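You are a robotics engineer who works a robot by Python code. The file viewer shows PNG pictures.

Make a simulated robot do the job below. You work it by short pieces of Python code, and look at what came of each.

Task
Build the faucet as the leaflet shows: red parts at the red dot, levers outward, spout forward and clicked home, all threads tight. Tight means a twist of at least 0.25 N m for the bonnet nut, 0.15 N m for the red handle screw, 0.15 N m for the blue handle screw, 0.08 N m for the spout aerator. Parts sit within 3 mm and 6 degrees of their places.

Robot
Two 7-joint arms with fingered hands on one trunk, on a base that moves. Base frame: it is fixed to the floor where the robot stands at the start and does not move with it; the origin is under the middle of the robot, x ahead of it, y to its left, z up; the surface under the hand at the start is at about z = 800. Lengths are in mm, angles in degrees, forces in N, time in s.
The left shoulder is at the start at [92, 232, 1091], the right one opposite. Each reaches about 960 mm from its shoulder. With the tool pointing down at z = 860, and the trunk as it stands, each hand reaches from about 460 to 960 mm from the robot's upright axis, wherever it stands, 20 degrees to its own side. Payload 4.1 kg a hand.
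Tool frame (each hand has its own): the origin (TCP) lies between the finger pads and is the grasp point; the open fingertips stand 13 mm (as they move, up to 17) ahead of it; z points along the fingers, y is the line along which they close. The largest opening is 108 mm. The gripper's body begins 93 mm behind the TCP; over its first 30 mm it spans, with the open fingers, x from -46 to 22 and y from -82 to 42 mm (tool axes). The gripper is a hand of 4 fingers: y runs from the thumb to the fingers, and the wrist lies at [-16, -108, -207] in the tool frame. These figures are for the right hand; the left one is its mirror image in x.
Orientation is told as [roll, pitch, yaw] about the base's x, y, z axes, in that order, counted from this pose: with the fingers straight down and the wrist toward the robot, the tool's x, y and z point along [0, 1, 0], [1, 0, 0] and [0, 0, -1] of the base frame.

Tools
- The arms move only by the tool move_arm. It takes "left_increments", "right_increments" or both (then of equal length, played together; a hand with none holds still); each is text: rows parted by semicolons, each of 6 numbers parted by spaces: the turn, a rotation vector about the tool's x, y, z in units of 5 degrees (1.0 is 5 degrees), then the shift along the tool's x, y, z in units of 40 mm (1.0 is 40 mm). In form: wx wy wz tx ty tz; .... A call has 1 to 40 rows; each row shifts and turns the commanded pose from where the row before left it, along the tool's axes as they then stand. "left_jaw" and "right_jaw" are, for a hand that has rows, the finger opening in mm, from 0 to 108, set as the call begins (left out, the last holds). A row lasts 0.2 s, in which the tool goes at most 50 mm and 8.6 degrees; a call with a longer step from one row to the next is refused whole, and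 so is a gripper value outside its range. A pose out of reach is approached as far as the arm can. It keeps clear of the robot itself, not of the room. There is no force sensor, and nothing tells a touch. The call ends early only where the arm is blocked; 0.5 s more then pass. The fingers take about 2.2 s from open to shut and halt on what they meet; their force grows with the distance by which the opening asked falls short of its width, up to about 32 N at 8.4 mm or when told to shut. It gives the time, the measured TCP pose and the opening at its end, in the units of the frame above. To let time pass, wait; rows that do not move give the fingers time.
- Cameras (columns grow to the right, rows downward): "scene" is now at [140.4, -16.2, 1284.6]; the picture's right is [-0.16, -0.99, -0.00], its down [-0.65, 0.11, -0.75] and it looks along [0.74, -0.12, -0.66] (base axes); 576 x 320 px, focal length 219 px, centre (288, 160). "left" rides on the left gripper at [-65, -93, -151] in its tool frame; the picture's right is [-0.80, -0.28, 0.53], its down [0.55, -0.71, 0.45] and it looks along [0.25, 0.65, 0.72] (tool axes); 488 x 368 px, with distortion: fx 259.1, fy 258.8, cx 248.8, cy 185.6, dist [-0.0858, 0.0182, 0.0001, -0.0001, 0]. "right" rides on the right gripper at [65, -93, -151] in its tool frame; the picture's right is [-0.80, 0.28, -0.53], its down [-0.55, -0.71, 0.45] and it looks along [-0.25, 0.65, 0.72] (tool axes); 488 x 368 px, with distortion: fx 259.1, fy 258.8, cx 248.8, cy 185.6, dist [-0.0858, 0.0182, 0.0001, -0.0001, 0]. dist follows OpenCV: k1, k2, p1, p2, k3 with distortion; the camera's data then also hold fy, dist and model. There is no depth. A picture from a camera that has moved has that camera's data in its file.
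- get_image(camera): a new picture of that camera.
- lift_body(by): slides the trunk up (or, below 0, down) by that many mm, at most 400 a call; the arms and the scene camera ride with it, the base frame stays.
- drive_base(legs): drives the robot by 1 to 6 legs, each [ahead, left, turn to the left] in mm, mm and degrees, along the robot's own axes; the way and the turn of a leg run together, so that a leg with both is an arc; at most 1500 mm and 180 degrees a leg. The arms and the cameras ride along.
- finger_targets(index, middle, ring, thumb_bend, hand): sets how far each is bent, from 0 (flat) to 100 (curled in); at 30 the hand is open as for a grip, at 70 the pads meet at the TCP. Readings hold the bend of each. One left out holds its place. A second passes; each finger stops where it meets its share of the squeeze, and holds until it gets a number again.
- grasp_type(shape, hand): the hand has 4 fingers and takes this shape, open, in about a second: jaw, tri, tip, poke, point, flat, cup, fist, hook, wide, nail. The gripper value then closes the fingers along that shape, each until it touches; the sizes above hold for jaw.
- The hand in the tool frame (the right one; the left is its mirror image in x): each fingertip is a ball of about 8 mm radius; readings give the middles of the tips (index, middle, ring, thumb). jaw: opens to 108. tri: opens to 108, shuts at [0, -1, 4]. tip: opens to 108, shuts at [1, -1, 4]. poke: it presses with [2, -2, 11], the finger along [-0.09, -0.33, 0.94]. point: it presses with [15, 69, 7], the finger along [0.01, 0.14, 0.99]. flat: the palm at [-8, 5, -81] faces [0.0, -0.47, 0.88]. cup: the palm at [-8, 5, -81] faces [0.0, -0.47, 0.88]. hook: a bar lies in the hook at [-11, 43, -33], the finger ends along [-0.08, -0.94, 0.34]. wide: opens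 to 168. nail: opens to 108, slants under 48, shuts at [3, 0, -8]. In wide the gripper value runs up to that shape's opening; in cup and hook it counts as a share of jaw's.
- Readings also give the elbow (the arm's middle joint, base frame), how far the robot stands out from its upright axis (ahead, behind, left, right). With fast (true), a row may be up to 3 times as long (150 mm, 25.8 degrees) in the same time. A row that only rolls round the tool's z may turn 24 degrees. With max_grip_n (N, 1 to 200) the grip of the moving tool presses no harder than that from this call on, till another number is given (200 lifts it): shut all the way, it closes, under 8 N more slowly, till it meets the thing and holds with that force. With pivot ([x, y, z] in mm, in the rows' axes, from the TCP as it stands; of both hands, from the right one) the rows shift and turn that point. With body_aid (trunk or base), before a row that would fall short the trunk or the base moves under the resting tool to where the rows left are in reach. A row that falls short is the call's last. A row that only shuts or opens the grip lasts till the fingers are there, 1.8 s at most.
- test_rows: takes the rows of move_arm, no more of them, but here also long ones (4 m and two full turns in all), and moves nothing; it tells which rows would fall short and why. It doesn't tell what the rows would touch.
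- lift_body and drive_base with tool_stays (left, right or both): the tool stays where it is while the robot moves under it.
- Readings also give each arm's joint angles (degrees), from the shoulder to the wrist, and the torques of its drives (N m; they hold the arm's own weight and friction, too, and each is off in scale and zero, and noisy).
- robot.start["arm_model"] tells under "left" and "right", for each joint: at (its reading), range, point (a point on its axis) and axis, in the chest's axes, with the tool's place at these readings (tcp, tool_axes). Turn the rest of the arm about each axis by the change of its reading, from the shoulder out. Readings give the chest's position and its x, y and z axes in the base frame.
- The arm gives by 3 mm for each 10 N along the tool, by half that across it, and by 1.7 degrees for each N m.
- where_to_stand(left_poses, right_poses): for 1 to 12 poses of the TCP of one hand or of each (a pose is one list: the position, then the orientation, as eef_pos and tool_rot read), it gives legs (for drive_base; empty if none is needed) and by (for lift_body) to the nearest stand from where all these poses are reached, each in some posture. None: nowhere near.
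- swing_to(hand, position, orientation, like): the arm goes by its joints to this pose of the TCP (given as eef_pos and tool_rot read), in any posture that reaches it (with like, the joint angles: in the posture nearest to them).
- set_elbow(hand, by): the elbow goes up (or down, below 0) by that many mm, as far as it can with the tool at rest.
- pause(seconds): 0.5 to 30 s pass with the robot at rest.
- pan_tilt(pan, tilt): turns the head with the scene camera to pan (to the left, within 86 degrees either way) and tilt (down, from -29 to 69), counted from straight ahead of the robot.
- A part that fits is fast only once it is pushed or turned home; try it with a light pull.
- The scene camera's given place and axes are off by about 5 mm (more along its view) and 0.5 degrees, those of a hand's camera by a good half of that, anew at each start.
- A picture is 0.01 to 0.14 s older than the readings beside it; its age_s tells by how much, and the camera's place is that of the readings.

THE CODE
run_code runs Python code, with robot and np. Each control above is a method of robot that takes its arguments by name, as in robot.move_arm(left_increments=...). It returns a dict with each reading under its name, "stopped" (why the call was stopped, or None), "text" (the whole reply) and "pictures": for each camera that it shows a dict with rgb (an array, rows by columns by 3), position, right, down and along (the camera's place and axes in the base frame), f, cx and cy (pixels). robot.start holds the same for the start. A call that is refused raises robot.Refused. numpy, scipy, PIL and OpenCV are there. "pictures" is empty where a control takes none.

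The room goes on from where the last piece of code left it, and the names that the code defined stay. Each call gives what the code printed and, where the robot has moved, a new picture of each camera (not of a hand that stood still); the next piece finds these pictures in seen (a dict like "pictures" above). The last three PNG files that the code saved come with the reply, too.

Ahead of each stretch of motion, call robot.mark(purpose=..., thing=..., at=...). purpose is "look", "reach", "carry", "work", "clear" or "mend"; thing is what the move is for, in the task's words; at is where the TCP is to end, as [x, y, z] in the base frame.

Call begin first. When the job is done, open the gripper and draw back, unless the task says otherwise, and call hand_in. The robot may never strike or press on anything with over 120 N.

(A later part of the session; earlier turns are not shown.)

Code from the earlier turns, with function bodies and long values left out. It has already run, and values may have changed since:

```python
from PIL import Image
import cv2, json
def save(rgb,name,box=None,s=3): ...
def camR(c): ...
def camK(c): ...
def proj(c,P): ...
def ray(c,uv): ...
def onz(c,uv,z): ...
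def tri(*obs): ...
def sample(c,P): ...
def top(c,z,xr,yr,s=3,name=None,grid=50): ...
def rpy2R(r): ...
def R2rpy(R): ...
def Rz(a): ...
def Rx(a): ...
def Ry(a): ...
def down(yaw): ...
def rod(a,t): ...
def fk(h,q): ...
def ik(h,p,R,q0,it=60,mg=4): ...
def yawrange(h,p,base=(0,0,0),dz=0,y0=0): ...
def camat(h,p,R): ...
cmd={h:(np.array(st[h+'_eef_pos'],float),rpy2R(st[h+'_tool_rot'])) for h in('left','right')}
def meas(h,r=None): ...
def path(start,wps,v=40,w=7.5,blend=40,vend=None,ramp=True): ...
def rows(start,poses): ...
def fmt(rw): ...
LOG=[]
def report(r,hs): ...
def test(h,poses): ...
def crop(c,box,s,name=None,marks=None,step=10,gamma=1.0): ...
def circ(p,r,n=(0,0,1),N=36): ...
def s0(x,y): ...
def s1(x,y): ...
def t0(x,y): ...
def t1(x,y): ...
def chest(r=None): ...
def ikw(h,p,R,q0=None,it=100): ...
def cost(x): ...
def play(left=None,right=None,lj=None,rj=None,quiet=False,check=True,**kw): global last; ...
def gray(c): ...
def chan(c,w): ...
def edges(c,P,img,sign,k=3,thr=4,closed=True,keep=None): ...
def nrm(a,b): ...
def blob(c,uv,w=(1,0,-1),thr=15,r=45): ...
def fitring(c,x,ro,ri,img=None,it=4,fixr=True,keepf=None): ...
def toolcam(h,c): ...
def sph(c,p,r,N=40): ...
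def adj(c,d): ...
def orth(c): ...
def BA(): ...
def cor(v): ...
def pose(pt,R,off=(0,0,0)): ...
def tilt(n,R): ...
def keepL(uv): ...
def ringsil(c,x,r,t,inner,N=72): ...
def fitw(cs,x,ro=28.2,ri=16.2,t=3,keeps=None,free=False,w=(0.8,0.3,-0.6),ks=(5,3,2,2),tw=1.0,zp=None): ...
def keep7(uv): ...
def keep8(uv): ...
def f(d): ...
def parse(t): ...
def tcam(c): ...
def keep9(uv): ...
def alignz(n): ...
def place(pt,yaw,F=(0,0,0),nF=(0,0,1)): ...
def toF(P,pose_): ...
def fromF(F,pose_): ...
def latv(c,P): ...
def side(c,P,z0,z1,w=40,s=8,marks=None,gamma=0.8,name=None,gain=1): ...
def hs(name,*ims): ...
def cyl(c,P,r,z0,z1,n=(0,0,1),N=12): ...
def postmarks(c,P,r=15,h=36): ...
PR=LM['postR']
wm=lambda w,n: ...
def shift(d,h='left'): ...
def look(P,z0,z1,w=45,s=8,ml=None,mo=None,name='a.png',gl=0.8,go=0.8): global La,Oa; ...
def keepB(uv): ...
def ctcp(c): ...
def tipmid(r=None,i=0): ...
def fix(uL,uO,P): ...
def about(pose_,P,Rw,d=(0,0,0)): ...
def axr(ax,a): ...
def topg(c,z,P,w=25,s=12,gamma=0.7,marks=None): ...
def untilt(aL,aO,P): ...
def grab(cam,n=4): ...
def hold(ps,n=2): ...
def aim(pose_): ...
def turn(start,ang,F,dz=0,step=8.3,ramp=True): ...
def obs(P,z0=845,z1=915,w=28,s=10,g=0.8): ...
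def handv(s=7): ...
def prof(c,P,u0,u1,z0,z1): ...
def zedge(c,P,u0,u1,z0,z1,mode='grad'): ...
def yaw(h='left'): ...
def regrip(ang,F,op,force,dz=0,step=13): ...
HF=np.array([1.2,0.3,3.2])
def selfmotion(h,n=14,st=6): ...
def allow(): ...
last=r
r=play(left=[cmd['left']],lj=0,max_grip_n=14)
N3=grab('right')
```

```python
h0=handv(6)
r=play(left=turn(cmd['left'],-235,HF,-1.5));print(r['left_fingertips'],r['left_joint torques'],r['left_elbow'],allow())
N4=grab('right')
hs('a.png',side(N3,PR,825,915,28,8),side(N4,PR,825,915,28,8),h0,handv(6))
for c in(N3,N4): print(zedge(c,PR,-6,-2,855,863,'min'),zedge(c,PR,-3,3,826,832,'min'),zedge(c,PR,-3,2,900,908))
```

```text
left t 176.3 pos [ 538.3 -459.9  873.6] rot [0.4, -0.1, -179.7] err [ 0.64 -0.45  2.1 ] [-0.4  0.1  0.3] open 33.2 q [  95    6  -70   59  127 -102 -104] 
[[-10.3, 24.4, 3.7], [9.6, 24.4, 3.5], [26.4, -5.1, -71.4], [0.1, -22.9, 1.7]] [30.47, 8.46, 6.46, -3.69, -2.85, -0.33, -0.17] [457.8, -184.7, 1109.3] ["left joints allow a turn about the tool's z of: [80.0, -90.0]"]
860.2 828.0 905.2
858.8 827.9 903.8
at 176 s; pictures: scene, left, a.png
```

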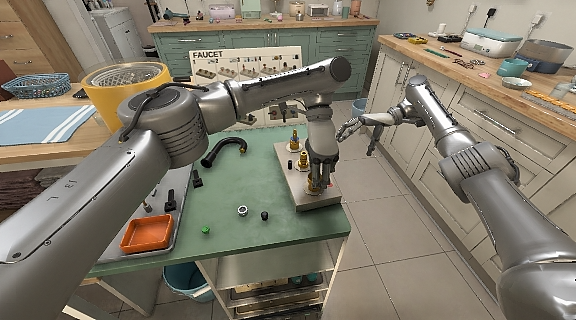

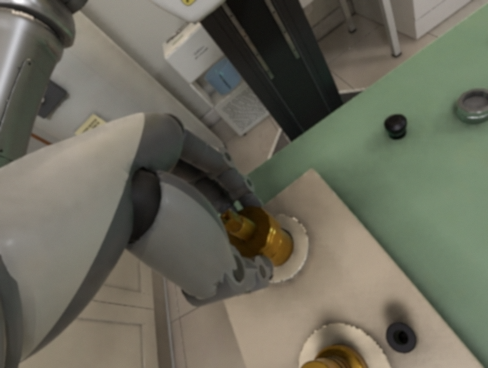

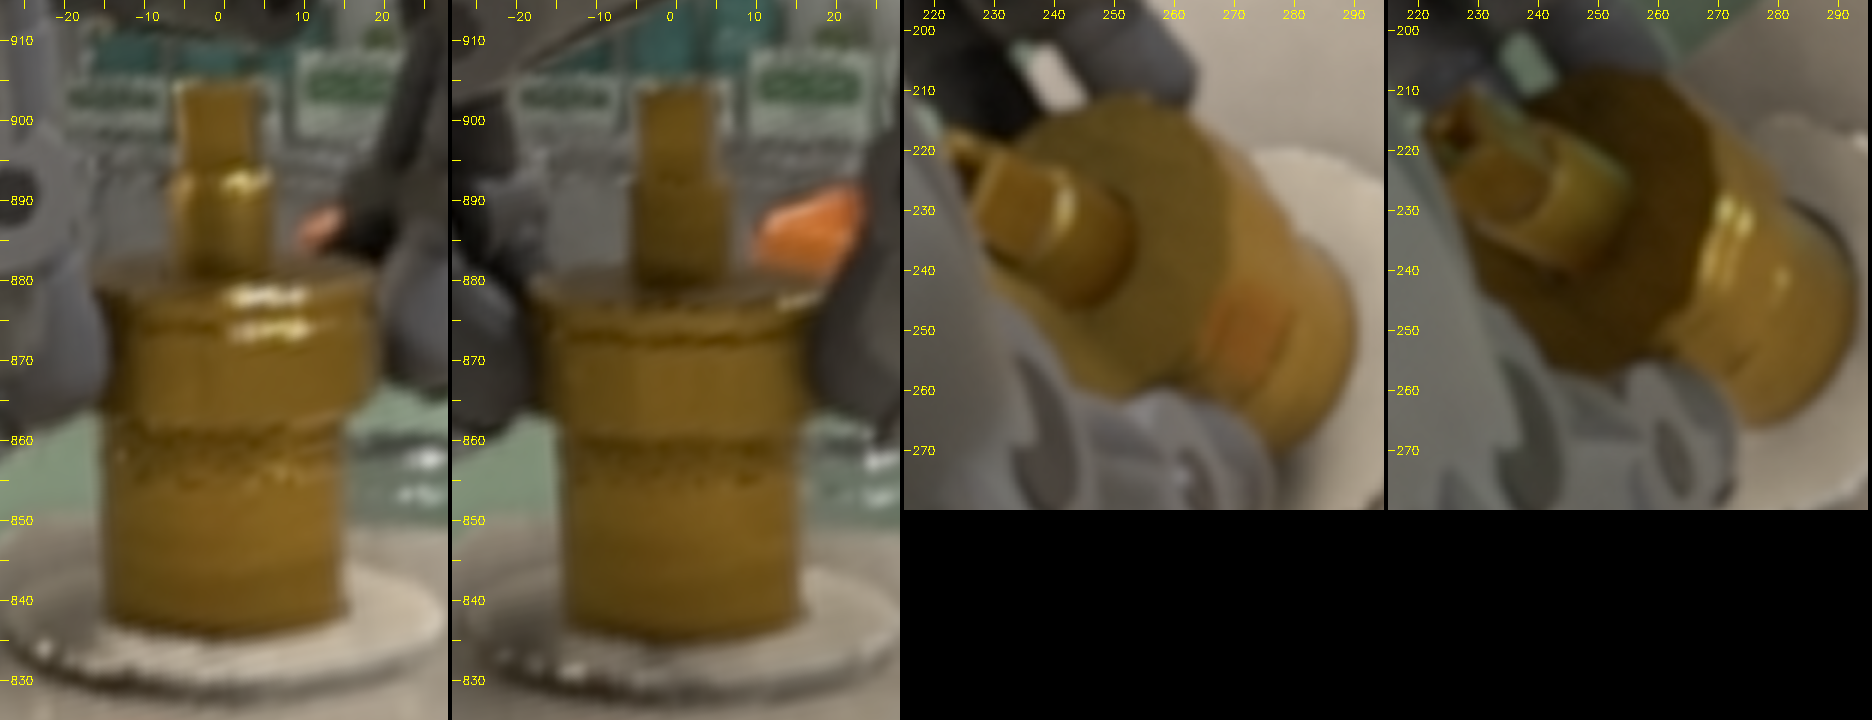

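```python
def regrip(ang,F,op,force,dz=0,step=12):
    ps=hold(turn(cmd['left'],ang,F,dz,step=step),1)
    t=robot.test_rows(left_increments=fmt(rows(cmd['left'],ps)))['text']
    if 'short' in t: raise RuntimeError(t)
    play(left=[cmd['left']],lj=op,quiet=True)
    r=play(left=ps,fast=True);print(r['left_elbow'],allow())
    r=play(left=[cmd['left']],lj=0,max_grip_n=force);print(r['left_fingertips']);return r
regrip(220,HF,54,14,dz=0)
N3=grab('right');h0=handv(6)
r=play(left=turn(cmd['left'],-220,HF,-1.2));print(r['left_fingertips'],r['left_joint torques'],r['left_elbow'],allow())
N4=grab('right')
hs('a.png',side(N3,PR,825,915,28,8),side(N4,PR,825,915,28,8),h0,handv(6))
for c in(N3,N4): print(zedge(c,PR,-6,-2,854,862,'min'),zedge(c,PR,-6,-2,868,876,'min'),zedge(c,PR,-3,3,826,832,'min'))
```

```text
left t 182.7 pos [ 538.7 -460.6  873.3] rot [0.0, 0.3, 40.3] err [2.96 0.15 1.8 ] [-0.19  0.23  0.3 ] open 54.5 q [ 108   10  -91   99   83 -100  150] 
[446.4, -184.9, 1184.7] ["left joints allow a turn about the tool's z of: [120.0, -40.0]"]
left t 184.0 pos [ 538.6 -460.8  873.5] rot [0.0, 0.3, 40.2] err [ 2.86 -0.05  2.  ] [-0.19  0.23  0.2 ] open 35.4 q [ 108   10  -91   99   83 -100  150] 
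[[-10.1, 23.9, 3.7], [9.6, 25.3, 3.8], [27.0, -7.4, -59.9], [1.4, -26.9, 3.2]]
left t 190.1 pos [ 540.3 -458.7  872.4] rot [0.3, -0.7, -179.8] err [2.64 0.75 2.1 ] [-0.3  0.7  0.2] open 33.3 q [  95    6  -69   59  126 -104 -103] 
[[-10.5, 24.4, 3.7], [9.8, 24.0, 4.6], [26.3, -3.6, -70.5], [0.4, -22.7, 2.1]] [32.31, 9.15, 7.83, -3.47, -2.41, -0.3, -0.18] [459.3, -181.6, 1102.2] ["left joints allow a turn about the tool's z of: [80.0, -90.0]"]
859.3 873.0 828.0
857.8 871.4 827.9
at 190 s; pictures: scene, a.png
```

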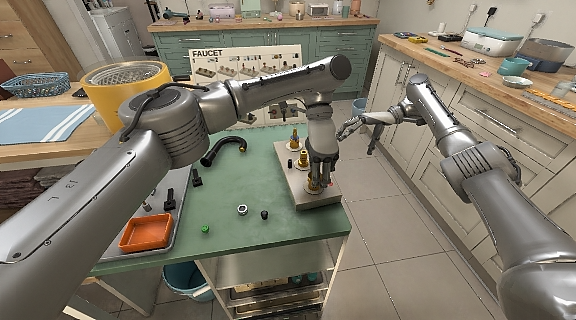

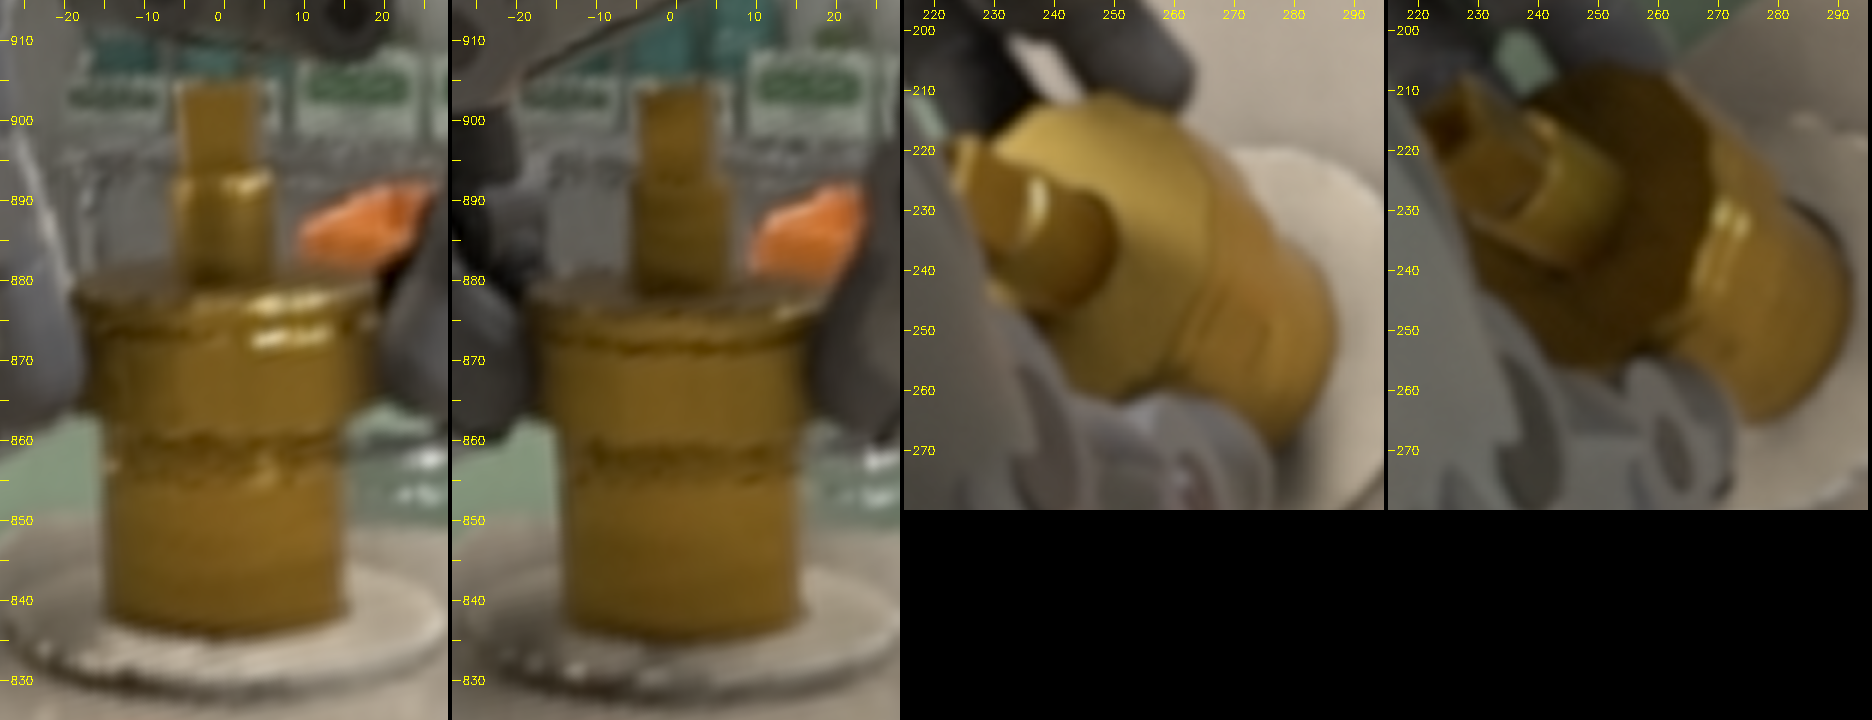

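```python
regrip(220,HF,54,14,dz=0)
N3=grab('right');h0=handv(6)
r=play(left=turn(cmd['left'],-110,HF,-0.6));print(r['left_fingertips'],r['left_joint torques'],r['left_elbow'],allow())
N4=grab('right')
hs('a.png',side(N3,PR,825,915,28,8),side(N4,PR,825,915,28,8),h0,handv(6))
for c in(N3,N4): print(zedge(c,PR,-12,-8,854,862,'min'),zedge(c,PR,-12,-8,868,876,'min'),zedge(c,PR,-3,3,826,832,'min'))
hs('b.png',crop(N3,(10,60,280,165),3),crop(N4,(10,60,280,165),3))
```

```text
left t 196.0 pos [ 539.4 -460.4  871.9] rot [0.1, 0.3, 40.2] err [3.66 0.35 1.6 ] [-0.12  0.29  0.2 ] open 54.0 q [111  10 -93  99  86 -96 150] 
[443.7, -192.4, 1200.9] ["left joints allow a turn about the tool's z of: [110.0, -40.0]"]
left t 197.5 pos [ 539.3 -460.5  871.9] rot [0.2, 0.2, 40.1] err [3.56 0.25 1.6 ] [0.02 0.28 0.1 ] open 32.0 q [111  10 -94 100  86 -96 150] 
[[-8.9, 20.4, 4.5], [10.8, 21.7, 3.3], [26.7, -7.5, -61.0], [2.3, -27.8, 2.8]]
left t 201.0 pos [ 538.9 -459.3  872.2] rot [-0.2, 0.1, -70.2] err [ 3.13 -0.57  2.5 ] [ 0.03  0.22 -0.2 ] open 31.9 q [ 109   32 -105  113   68  -26   51] 
[[-11.5, 21.1, 3.6], [9.6, 20.4, 4.3], [27.0, -4.3, -70.1], [2.2, -26.3, 3.4]] [29.46, 9.17, 8.09, -7.42, -1.22, -0.48, -0.27] [450.7, -42.8, 1227.4] ["left joints allow a turn about the tool's z of: [0.0, -150.0]"]
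858.3 872.4 828.0
859.7 872.7 828.2
at 201 s; pictures: scene, left, a.png, b.png
```

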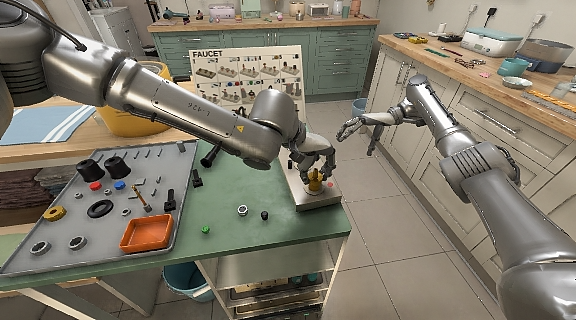

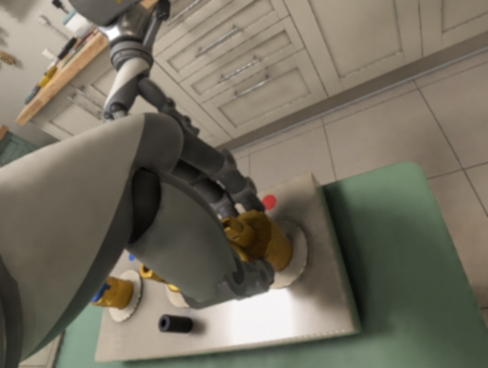

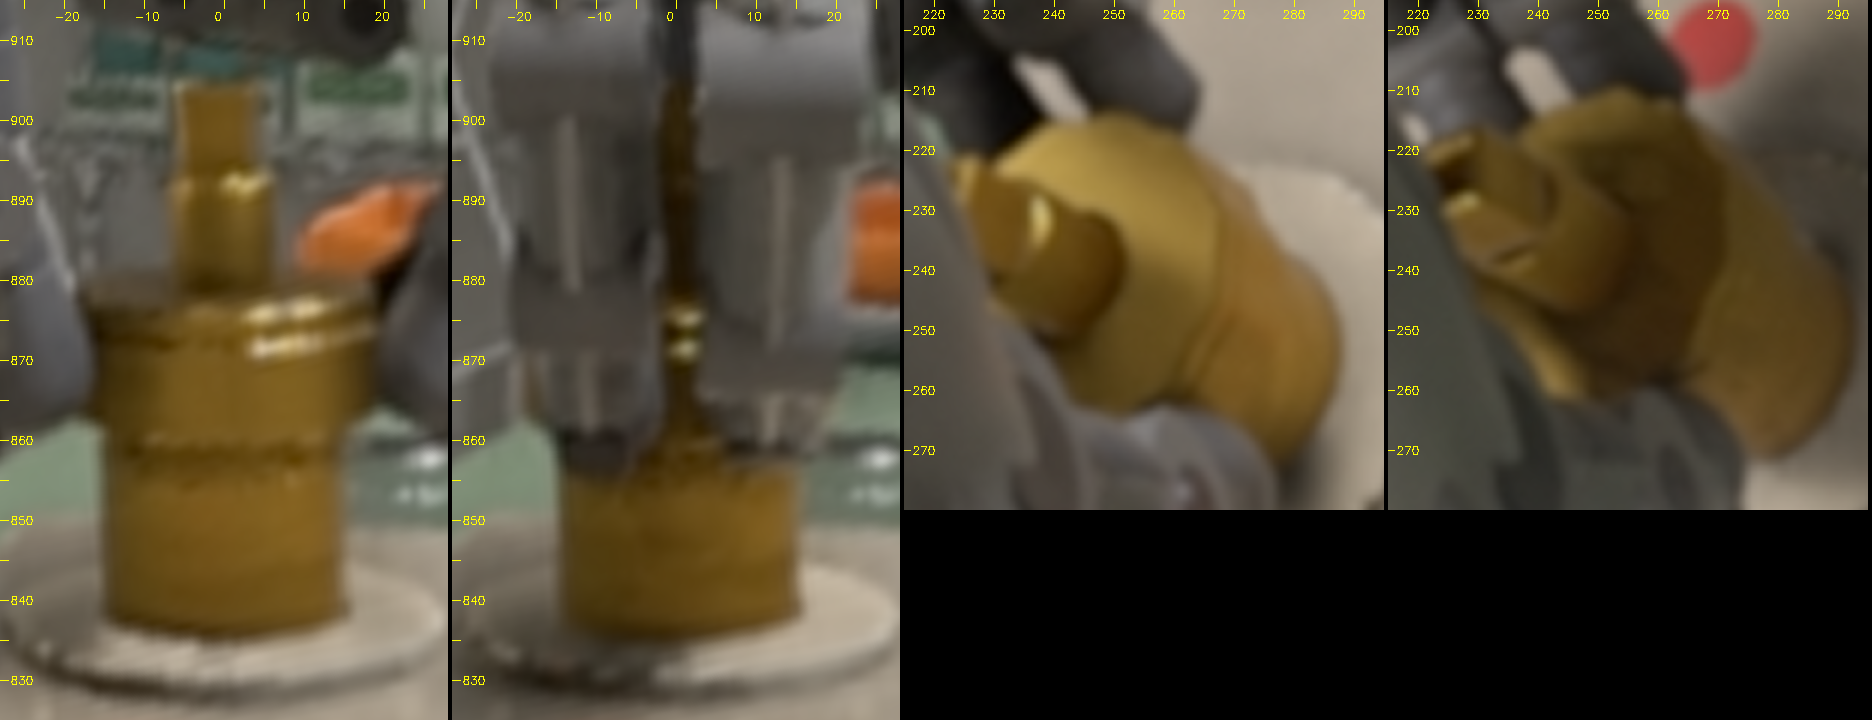

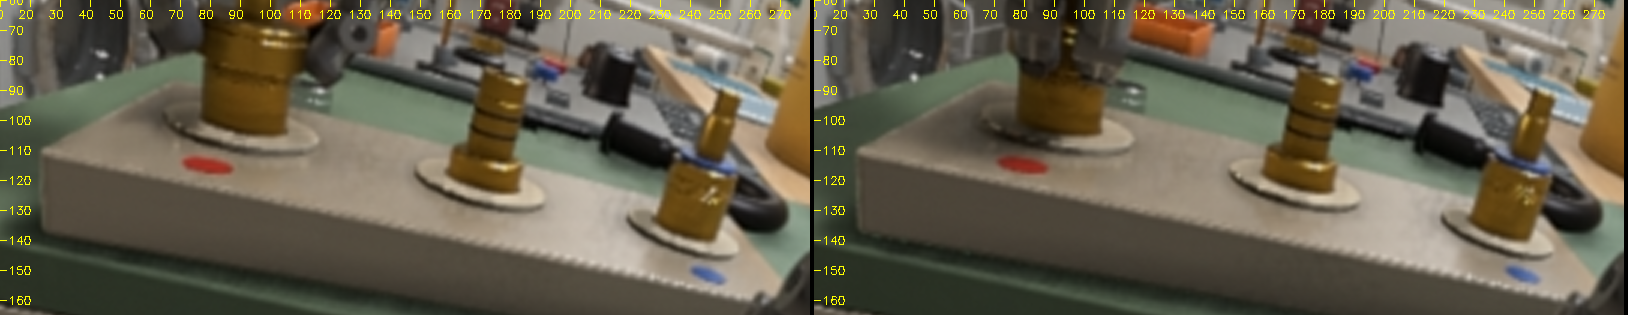

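```python
r=play(left=turn(cmd['left'],-110,HF,-0.5));print(r['left_fingertips'],r['left_joint torques'],r['left_elbow'],allow())
N5=grab('right')
hs('a.png',side(N3,PR,825,915,28,8),side(N5,PR,825,915,28,8),h0,handv(6))
for c in(N3,N5): print(zedge(c,PR,-6,-2,854,862,'min'),zedge(c,PR,-6,-2,868,876,'min'),zedge(c,PR,-3,3,826,832,'min'))
hs('b.png',crop(N3,(10,60,280,165),3),crop(N5,(10,60,280,165),3))
```

```text
left t 204.5 pos [ 539.  -460.3  871.9] rot [0.5, -0.6, 180.0] err [ 1.34 -0.85  2.7 ] [-0.5  0.6  0. ] open 30.9 q [  96    6  -70   58  127 -103 -104] 
[[-10.1, 24.7, 4.7], [10.1, 23.1, 3.9], [27.0, -4.3, -70.1], [1.1, -23.2, 1.2]] [34.18, 10.5, 7.8, -5.28, -3.79, 0.21, -0.25] [456.5, -183.9, 1102.4] ["left joints allow a turn about the tool's z of: [80.0, -90.0]"]
857.8 872.2 828.0
857.0 875.9 827.7
at 205 s; pictures: scene, left, a.png, b.png
```

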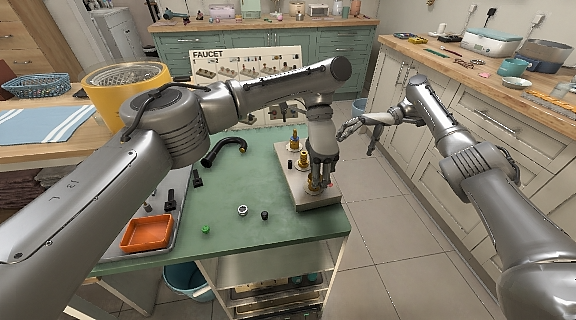

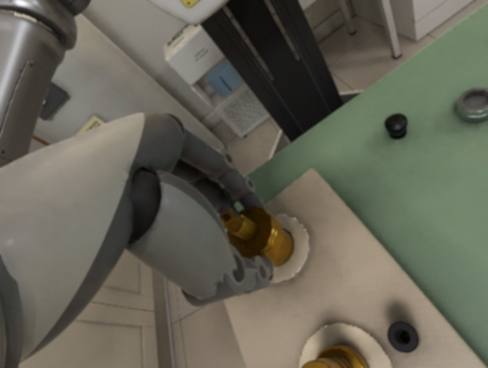

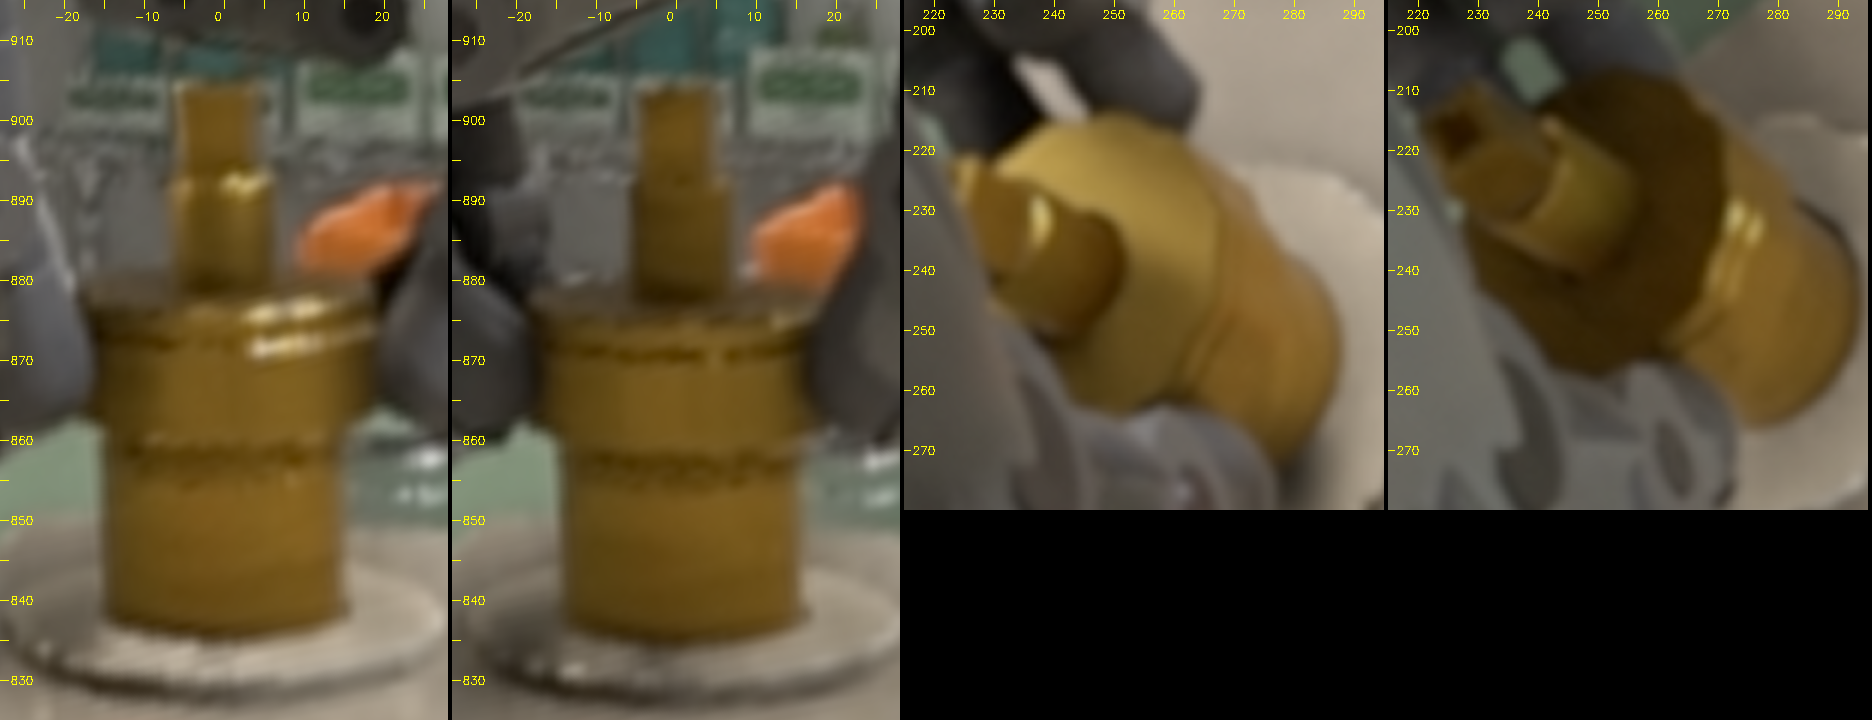

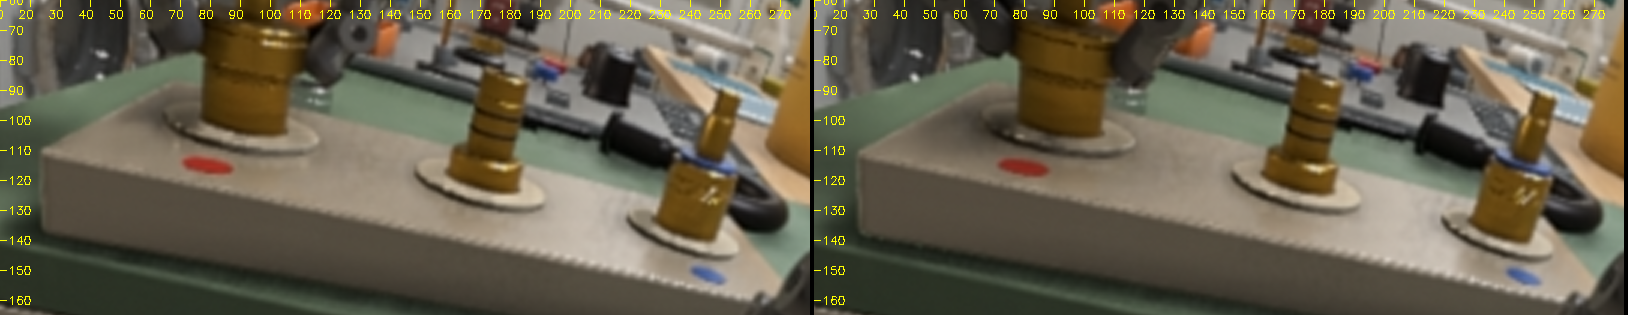

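```python
def strip(c,P,z0,z1,w=22,s=10,r=None):
    im=side(c,P,z0,z1,w,s,None,1.0).astype(np.float32);lo,hi=np.percentile(im[25:,45:-10],[2,98]);return np.clip((im-lo)/(hi-lo)*255,0,255).astype(np.uint8)
N5=grab('right',8);h5=handv(6)
regrip(170,HF,54,14,dz=0)
r=play(left=turn(cmd['left'],-170,HF,-0.4));print(r['left_fingertips'],r['left_joint torques'],r['left_elbow'],allow())
N6=grab('right',8)
hs('a.png',strip(N5,PR,825,890),strip(N6,PR,825,890),h5,handv(6))
for c in(N5,N6): print(zedge(c,PR,-6,6,868,873,'min'),zedge(c,PR,-6,6,855,860,'min'),zedge(c,PR,-6,6,826,832,'min'))
hs('b.png',crop(N5,(10,60,280,165),3),crop(N6,(10,60,280,165),3))
```

```text
left t 209.8 pos [ 540.1 -460.1  872.8] rot [-0.2, 0.0, -9.9] err [ 4.87 -0.26  3.6 ] [-0.2   0.03  0.1 ] open 55.1 q [ 111   22 -101  116   60  -69  118] 
[453.1, -107.7, 1220.1] ["left joints allow a turn about the tool's z of: [60.0, -90.0]"]
left t 211.2 pos [ 539.4 -460.1  872.4] rot [-0.1, 0.0, -10.0] err [ 4.17 -0.26  3.2 ] [-0.1   0.02 -0.  ] open 32.1 q [ 111   22 -101  116   60  -69  118] 
[[-9.0, 18.8, 4.4], [9.9, 20.8, 3.8], [26.9, -6.7, -62.7], [2.1, -27.4, 2.8]]
left t 216.2 pos [ 538.4 -459.6  871.9] rot [0.1, -0.7, 179.8] err [ 0.74 -0.15  3.1 ] [-0.1  0.7 -0.2] open 29.7 q [  97    6  -72   57  129 -103 -105] 
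[[-10.9, 22.8, 5.0], [10.3, 23.1, 4.9], [28.5, -4.0, -70.6], [1.2, -24.0, 2.7]] [32.81, 10.24, 7.69, -5.18, -3.39, 0.71, -0.34] [459.3, -188.3, 1106.4] ["left joints allow a turn about the tool's z of: [70.0, -100.0]"]
870.5 856.9 827.7
869.4 855.8 827.3
at 216 s; pictures: scene, a.png, b.png
```

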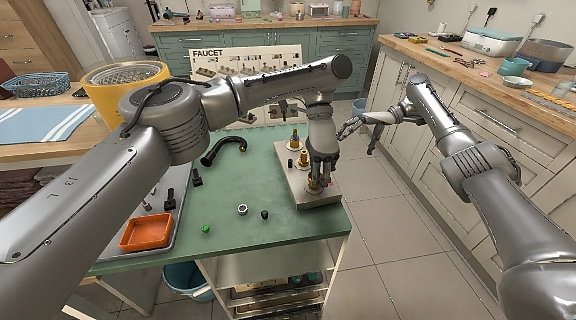

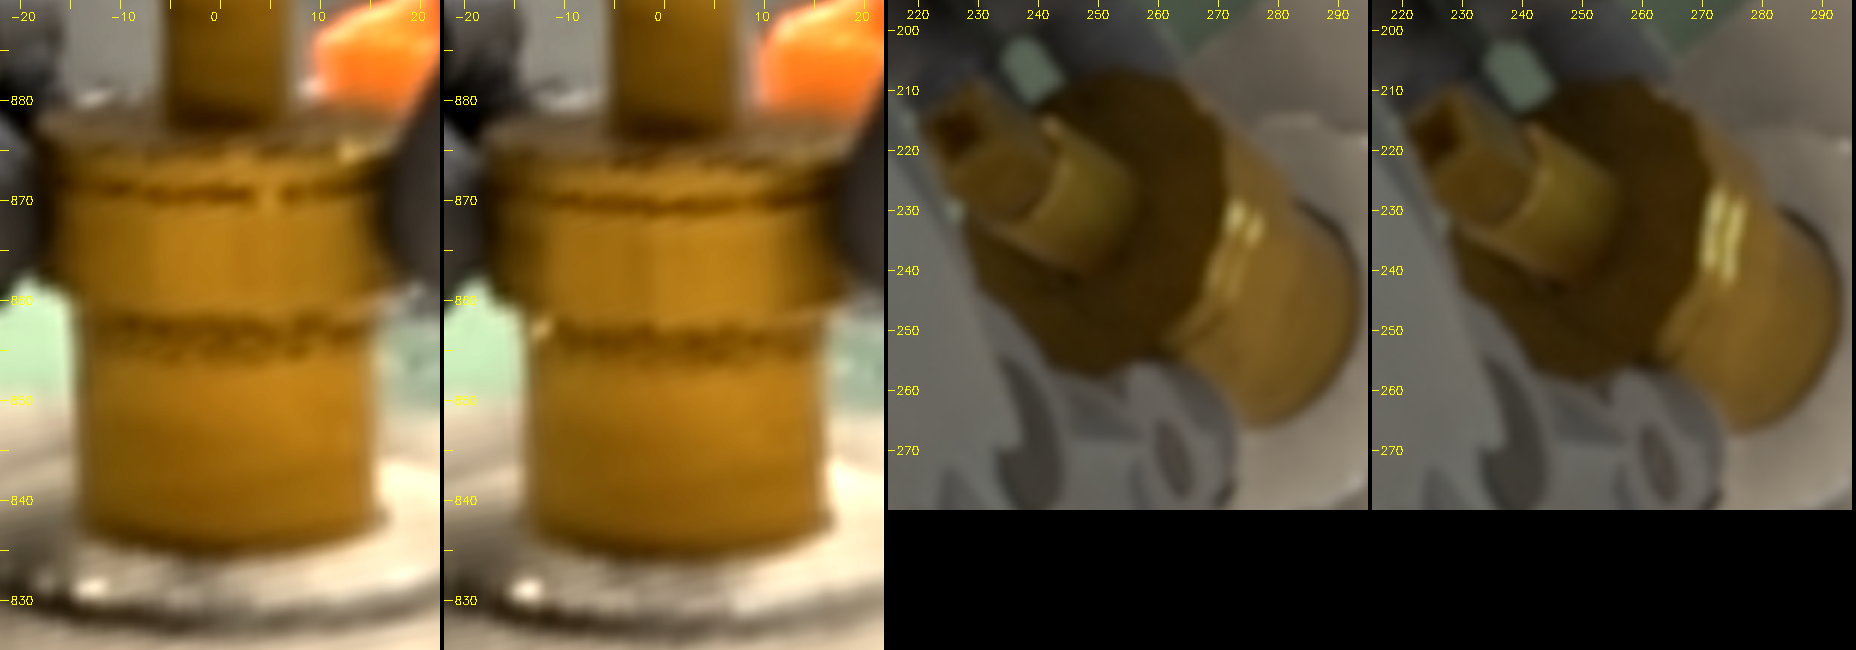

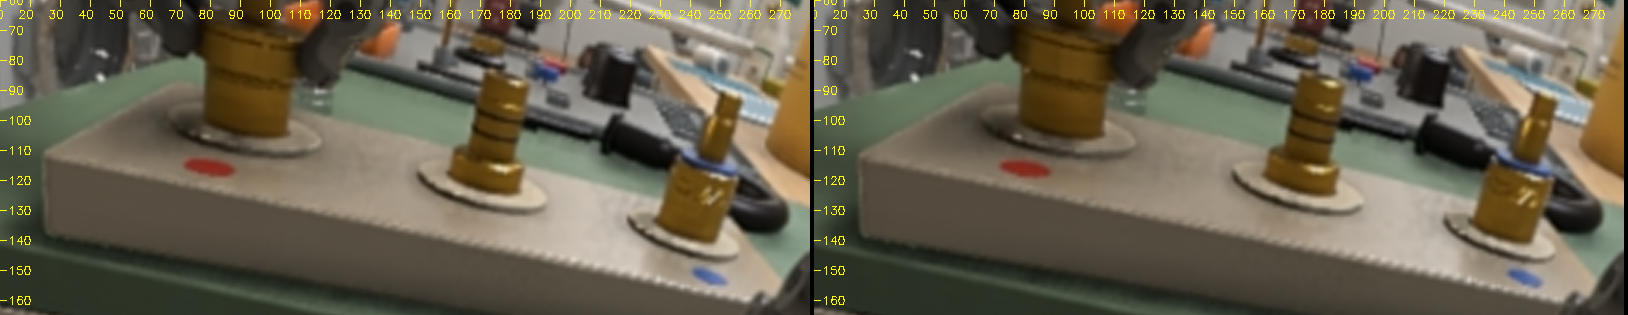

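```python
def facets(cs,P,z0,z1,rad=18.7,name='a.png',span=65):
    """unwrap the near side of a cylinder, one band per picture"""
    out=[]
    for c in cs:
        e,d=latv(c,P);A,Z=np.meshgrid(np.radians(np.arange(-span,span,0.125)),np.arange(z1,z0,-0.1))
        W=np.array([P[0],P[1],0])+rad*(np.sin(A)[...,None]*e-np.cos(A)[...,None]*d)+Z[...,None]*np.array([0,0,1.])
        uv=proj(c,W).astype(np.float32)-0.5;im=cv2.remap(np.asarray(c['rgb'],np.float32),uv[...,0],uv[...,1],cv2.INTER_CUBIC)
        lo,hi=np.percentile(im,[1,99]);im=np.clip((im-lo)/(hi-lo)*255,0,255).astype(np.uint8)
        for a in range(-60,61,10):
            X=int((a+span)*8);cv2.line(im,(X,0),(X,8),(0,255,255),1);cv2.putText(im,str(a),(X-10,20),0,0.38,(0,255,255),1)
        out.append(im)
    Image.fromarray(np.vstack(out)).save(name)
r=play(left=hold(turn(cmd['left'],-12,HF,0,step=4),1));print(r['left_fingertips'],r['left_joint torques'])
N7=grab('right',8)
facets([N5,N6,N7],PR,858,878);hs('b.png',handv(7))
```

```text
left t 217.7 pos [ 538.5 -459.9  872.2] rot [0.3, -0.8, 167.9] err [ 0.8  -0.19  3.4 ] [-0.13  0.84 -0.1 ] open 29.1 q [  98    2  -71   54  125 -110 -115] 
[[-10.9, 23.9, 5.6], [10.3, 23.7, 4.4], [28.5, -4.0, -70.6], [1.2, -24.0, 2.7]] [33.21, 10.46, 7.66, -4.65, -3.94, 0.32, -0.2]
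at 218 s; pictures: scene, left, a.png, b.png
```

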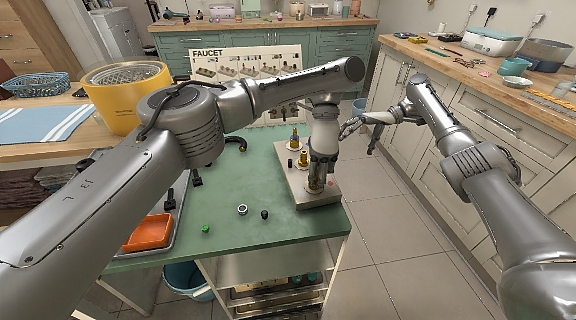

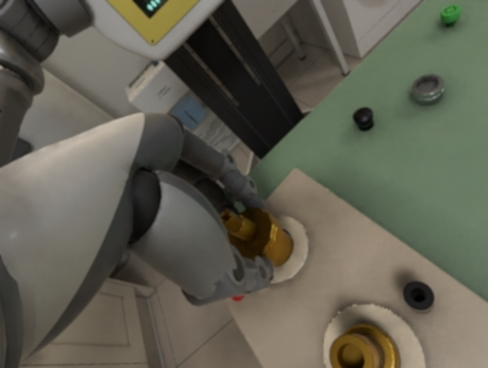

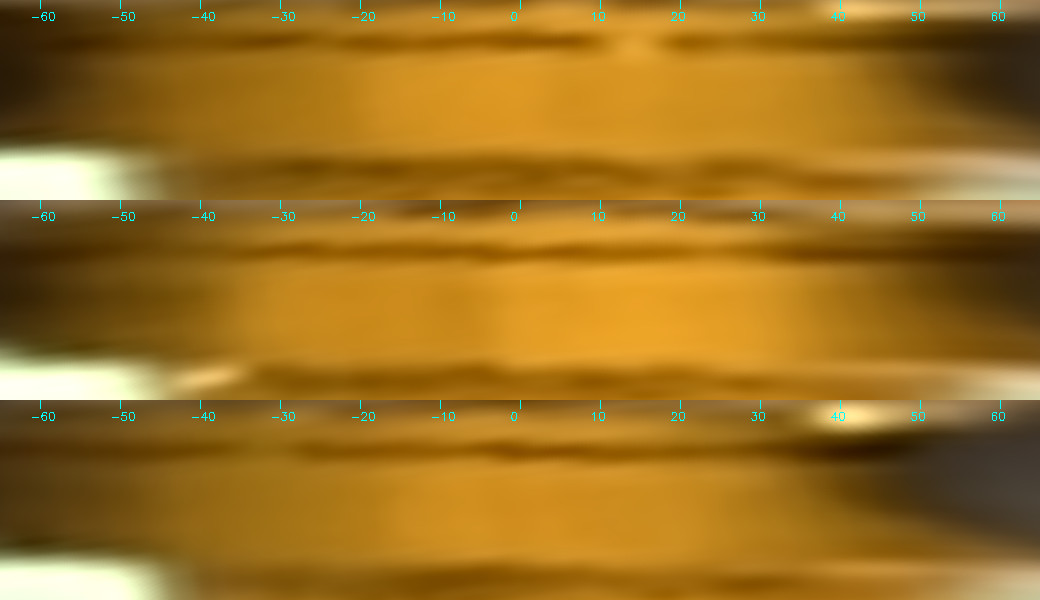

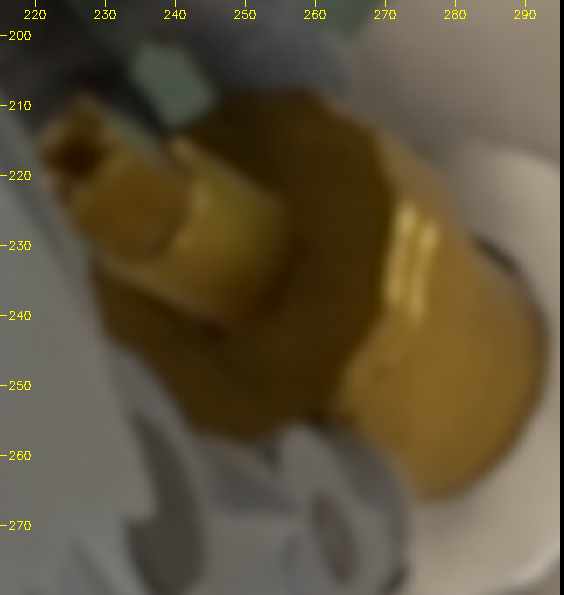

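```python
def turn(start,ang,F,dz=0,step=8.3,ramp=True,dxy=(0,0)):
    W=fromF(F,start);n=int(np.ceil(abs(ang)/step))+(1 if ramp else 0)
    w=np.ones(n)
    if ramp and n>2:w[0]=w[-1]=0.5
    t=np.cumsum(w)/w.sum();return [about(start,W,Rz(ang*k),(dxy[0]*k,dxy[1]*k,dz*k)) for k in t]
def regrip(ang,F,op,force,dz=0,step=12,dxy=(0,0)):
    ps=hold(turn(cmd['left'],ang,F,dz,step=step,dxy=dxy),1)
    t=robot.test_rows(left_increments=fmt(rows(cmd['left'],ps)))['text']
    if 'short' in t: raise RuntimeError(t)
    play(left=[cmd['left']],lj=op,quiet=True)
    r=play(left=ps,fast=True);print(r['left_elbow'],allow())
    r=play(left=[cmd['left']],lj=0,max_grip_n=force);print(r['left_fingertips']);return r
regrip(182,HF,54,14,dz=-0.5,dxy=(-2.2,0.6))
r=play(left=turn(cmd['left'],-158,HF,-0.4,dxy=(2.2,-0.6)));print(r['left_fingertips'],r['left_joint torques'],r['left_elbow'],allow())
N8=grab('right',8);h8=handv(7)
r=play(left=hold(turn(cmd['left'],-12,HF,0,step=4),1));print(r['left_fingertips'],r['left_joint torques'])
N9=grab('right',8)
for c in(N6,N7,N8,N9): print(zedge(c,PR,-6,6,867,872,'min'),zedge(c,PR,-6,6,854,859,'min'),zedge(c,PR,-6,6,826,832,'min'))
facets([N7,N8,N9],PR,858,878);hs('b.png',h8,handv(7))
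```

```text
left t 223.3 pos [ 539.6 -460.2  872. ] rot [-0.4, 0.2, -9.7] err [ 6.57 -0.96  3.7 ] [-0.36  0.27  0.3 ] open 54.1 q [ 97  22 -87 115  55 -84 109] 
[475.1, -86.7, 1132.9] ["left joints allow a turn about the tool's z of: [250.0, -90.0]"]
left t 224.8 pos [ 539.1 -459.1  871.8] rot [0.0, 0.3, -9.9] err [6.07 0.14 3.5 ] [0.05 0.3  0.1 ] open 34.5 q [ 97  22 -87 115  55 -84 109] 
[[-8.4, 20.9, 3.9], [9.7, 22.0, 4.0], [27.2, -6.9, -61.9], [1.7, -26.8, 2.8]]
left t 229.5 pos [ 542.3 -462.7  872.8] rot [0.2, -0.3, -167.5] err [ 4.73 -3.49  4.9 ] [-0.26  0.25  0.5 ] open 30.3 q [ 92   9 -66  64 124 -98 -91] 
[[-8.9, 25.0, 4.9], [10.0, 14.2, 1.5], [27.1, -4.1, -70.7], [0.6, -20.0, 0.6]] [31.98, 9.63, 7.03, -1.74, -1.76, -1.88, -0.08] [465.2, -160.1, 1087.5] ["left joints allow a turn about the tool's z of: [90.0, -250.0]"]
left t 231.0 pos [ 540.5 -462.6  872.5] rot [0.2, -0.4, -179.6] err [ 2.84 -3.15  4.6 ] [-0.2  0.4  0.4] open 27.8 q [  95    5  -68   58  125 -104 -103] 
[[-9.9, 23.9, 5.3], [10.4, 12.1, 1.3], [27.1, -4.1, -70.7], [0.1, -16.5, 2.2]] [32.06, 11.65, 6.54, -4.02, -3.14, -1.58, -0.08]
869.4 855.8 827.3
869.5 855.8 827.4
871.9 858.1 830.5
871.9 858.9 831.8
at 231 s; pictures: scene, left, a.png, b.png
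```

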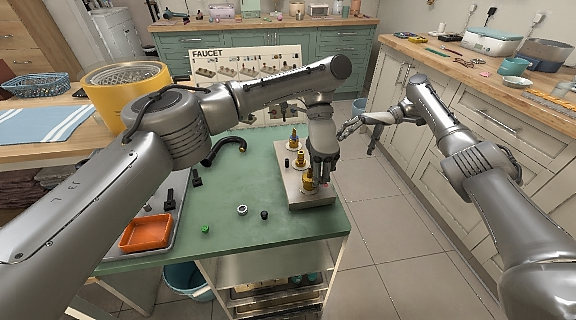

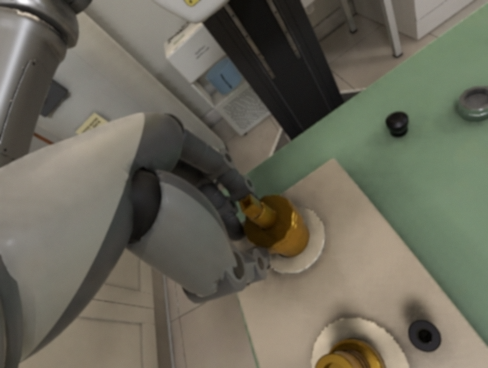

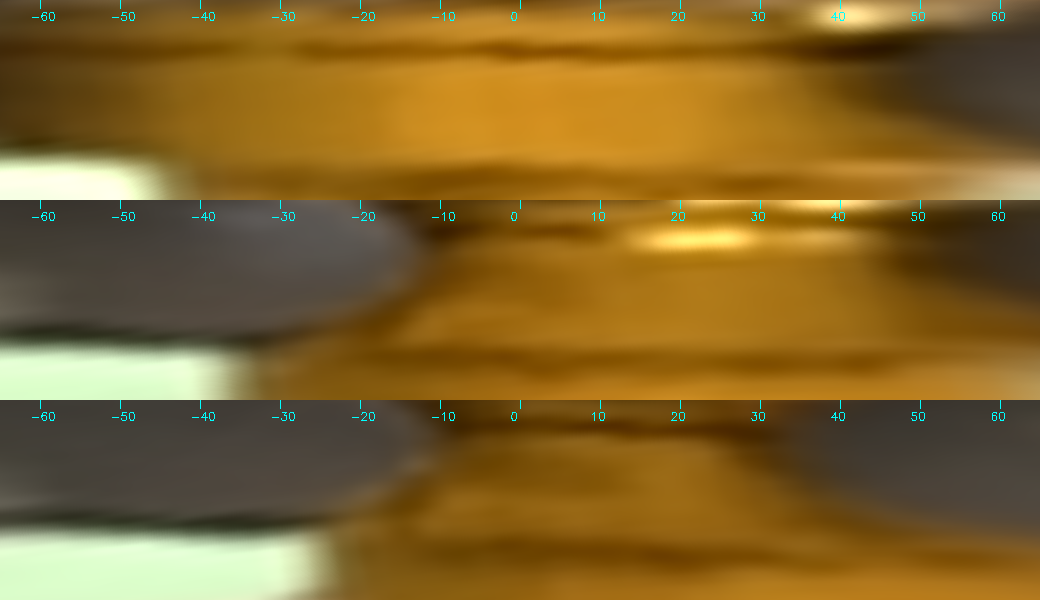

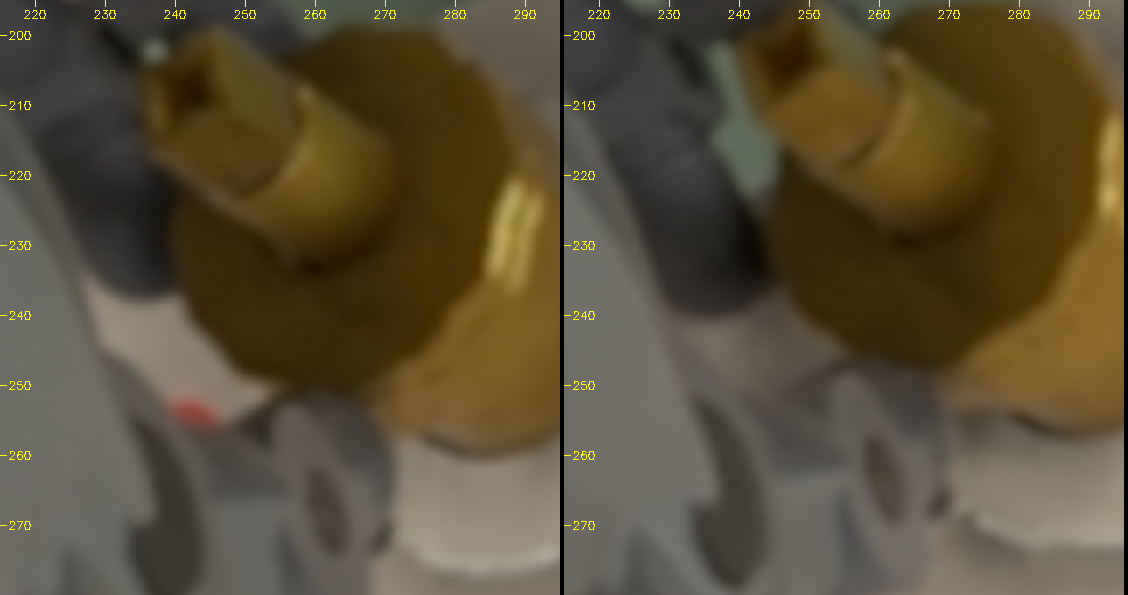

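```python
robot.mark(purpose="mend",thing="first bonnet nut",at=[537,-447,872])
r=play(left=[cmd['left']],lj=56);print(r['left_joint torques'])
La=grab('left');Oa=grab('right');Sa=grab('scene')
hs('a.png',top(La,836,(480,700),(-520,-370),4,grid=20),top(La,876,(480,700),(-520,-370),4,grid=20))
crop(Oa,(10,50,280,165),5,'b.png');crop(Sa,(265,125,350,220),9,'c.png');
```

```text
left t 232.6 pos [ 543.  -460.4  872.9] rot [0.0, -0.2, -179.9] err [ 5.34 -0.95  5.  ] [-0.   0.2  0.1] open 56.0 q [  95    6  -68   58  125 -104 -103] 
[32.04, 6.58, 8.69, -0.32, 0.07, -0.19, -0.07]
at 233 s; pictures: scene, left, a.png, b.png, c.png
```

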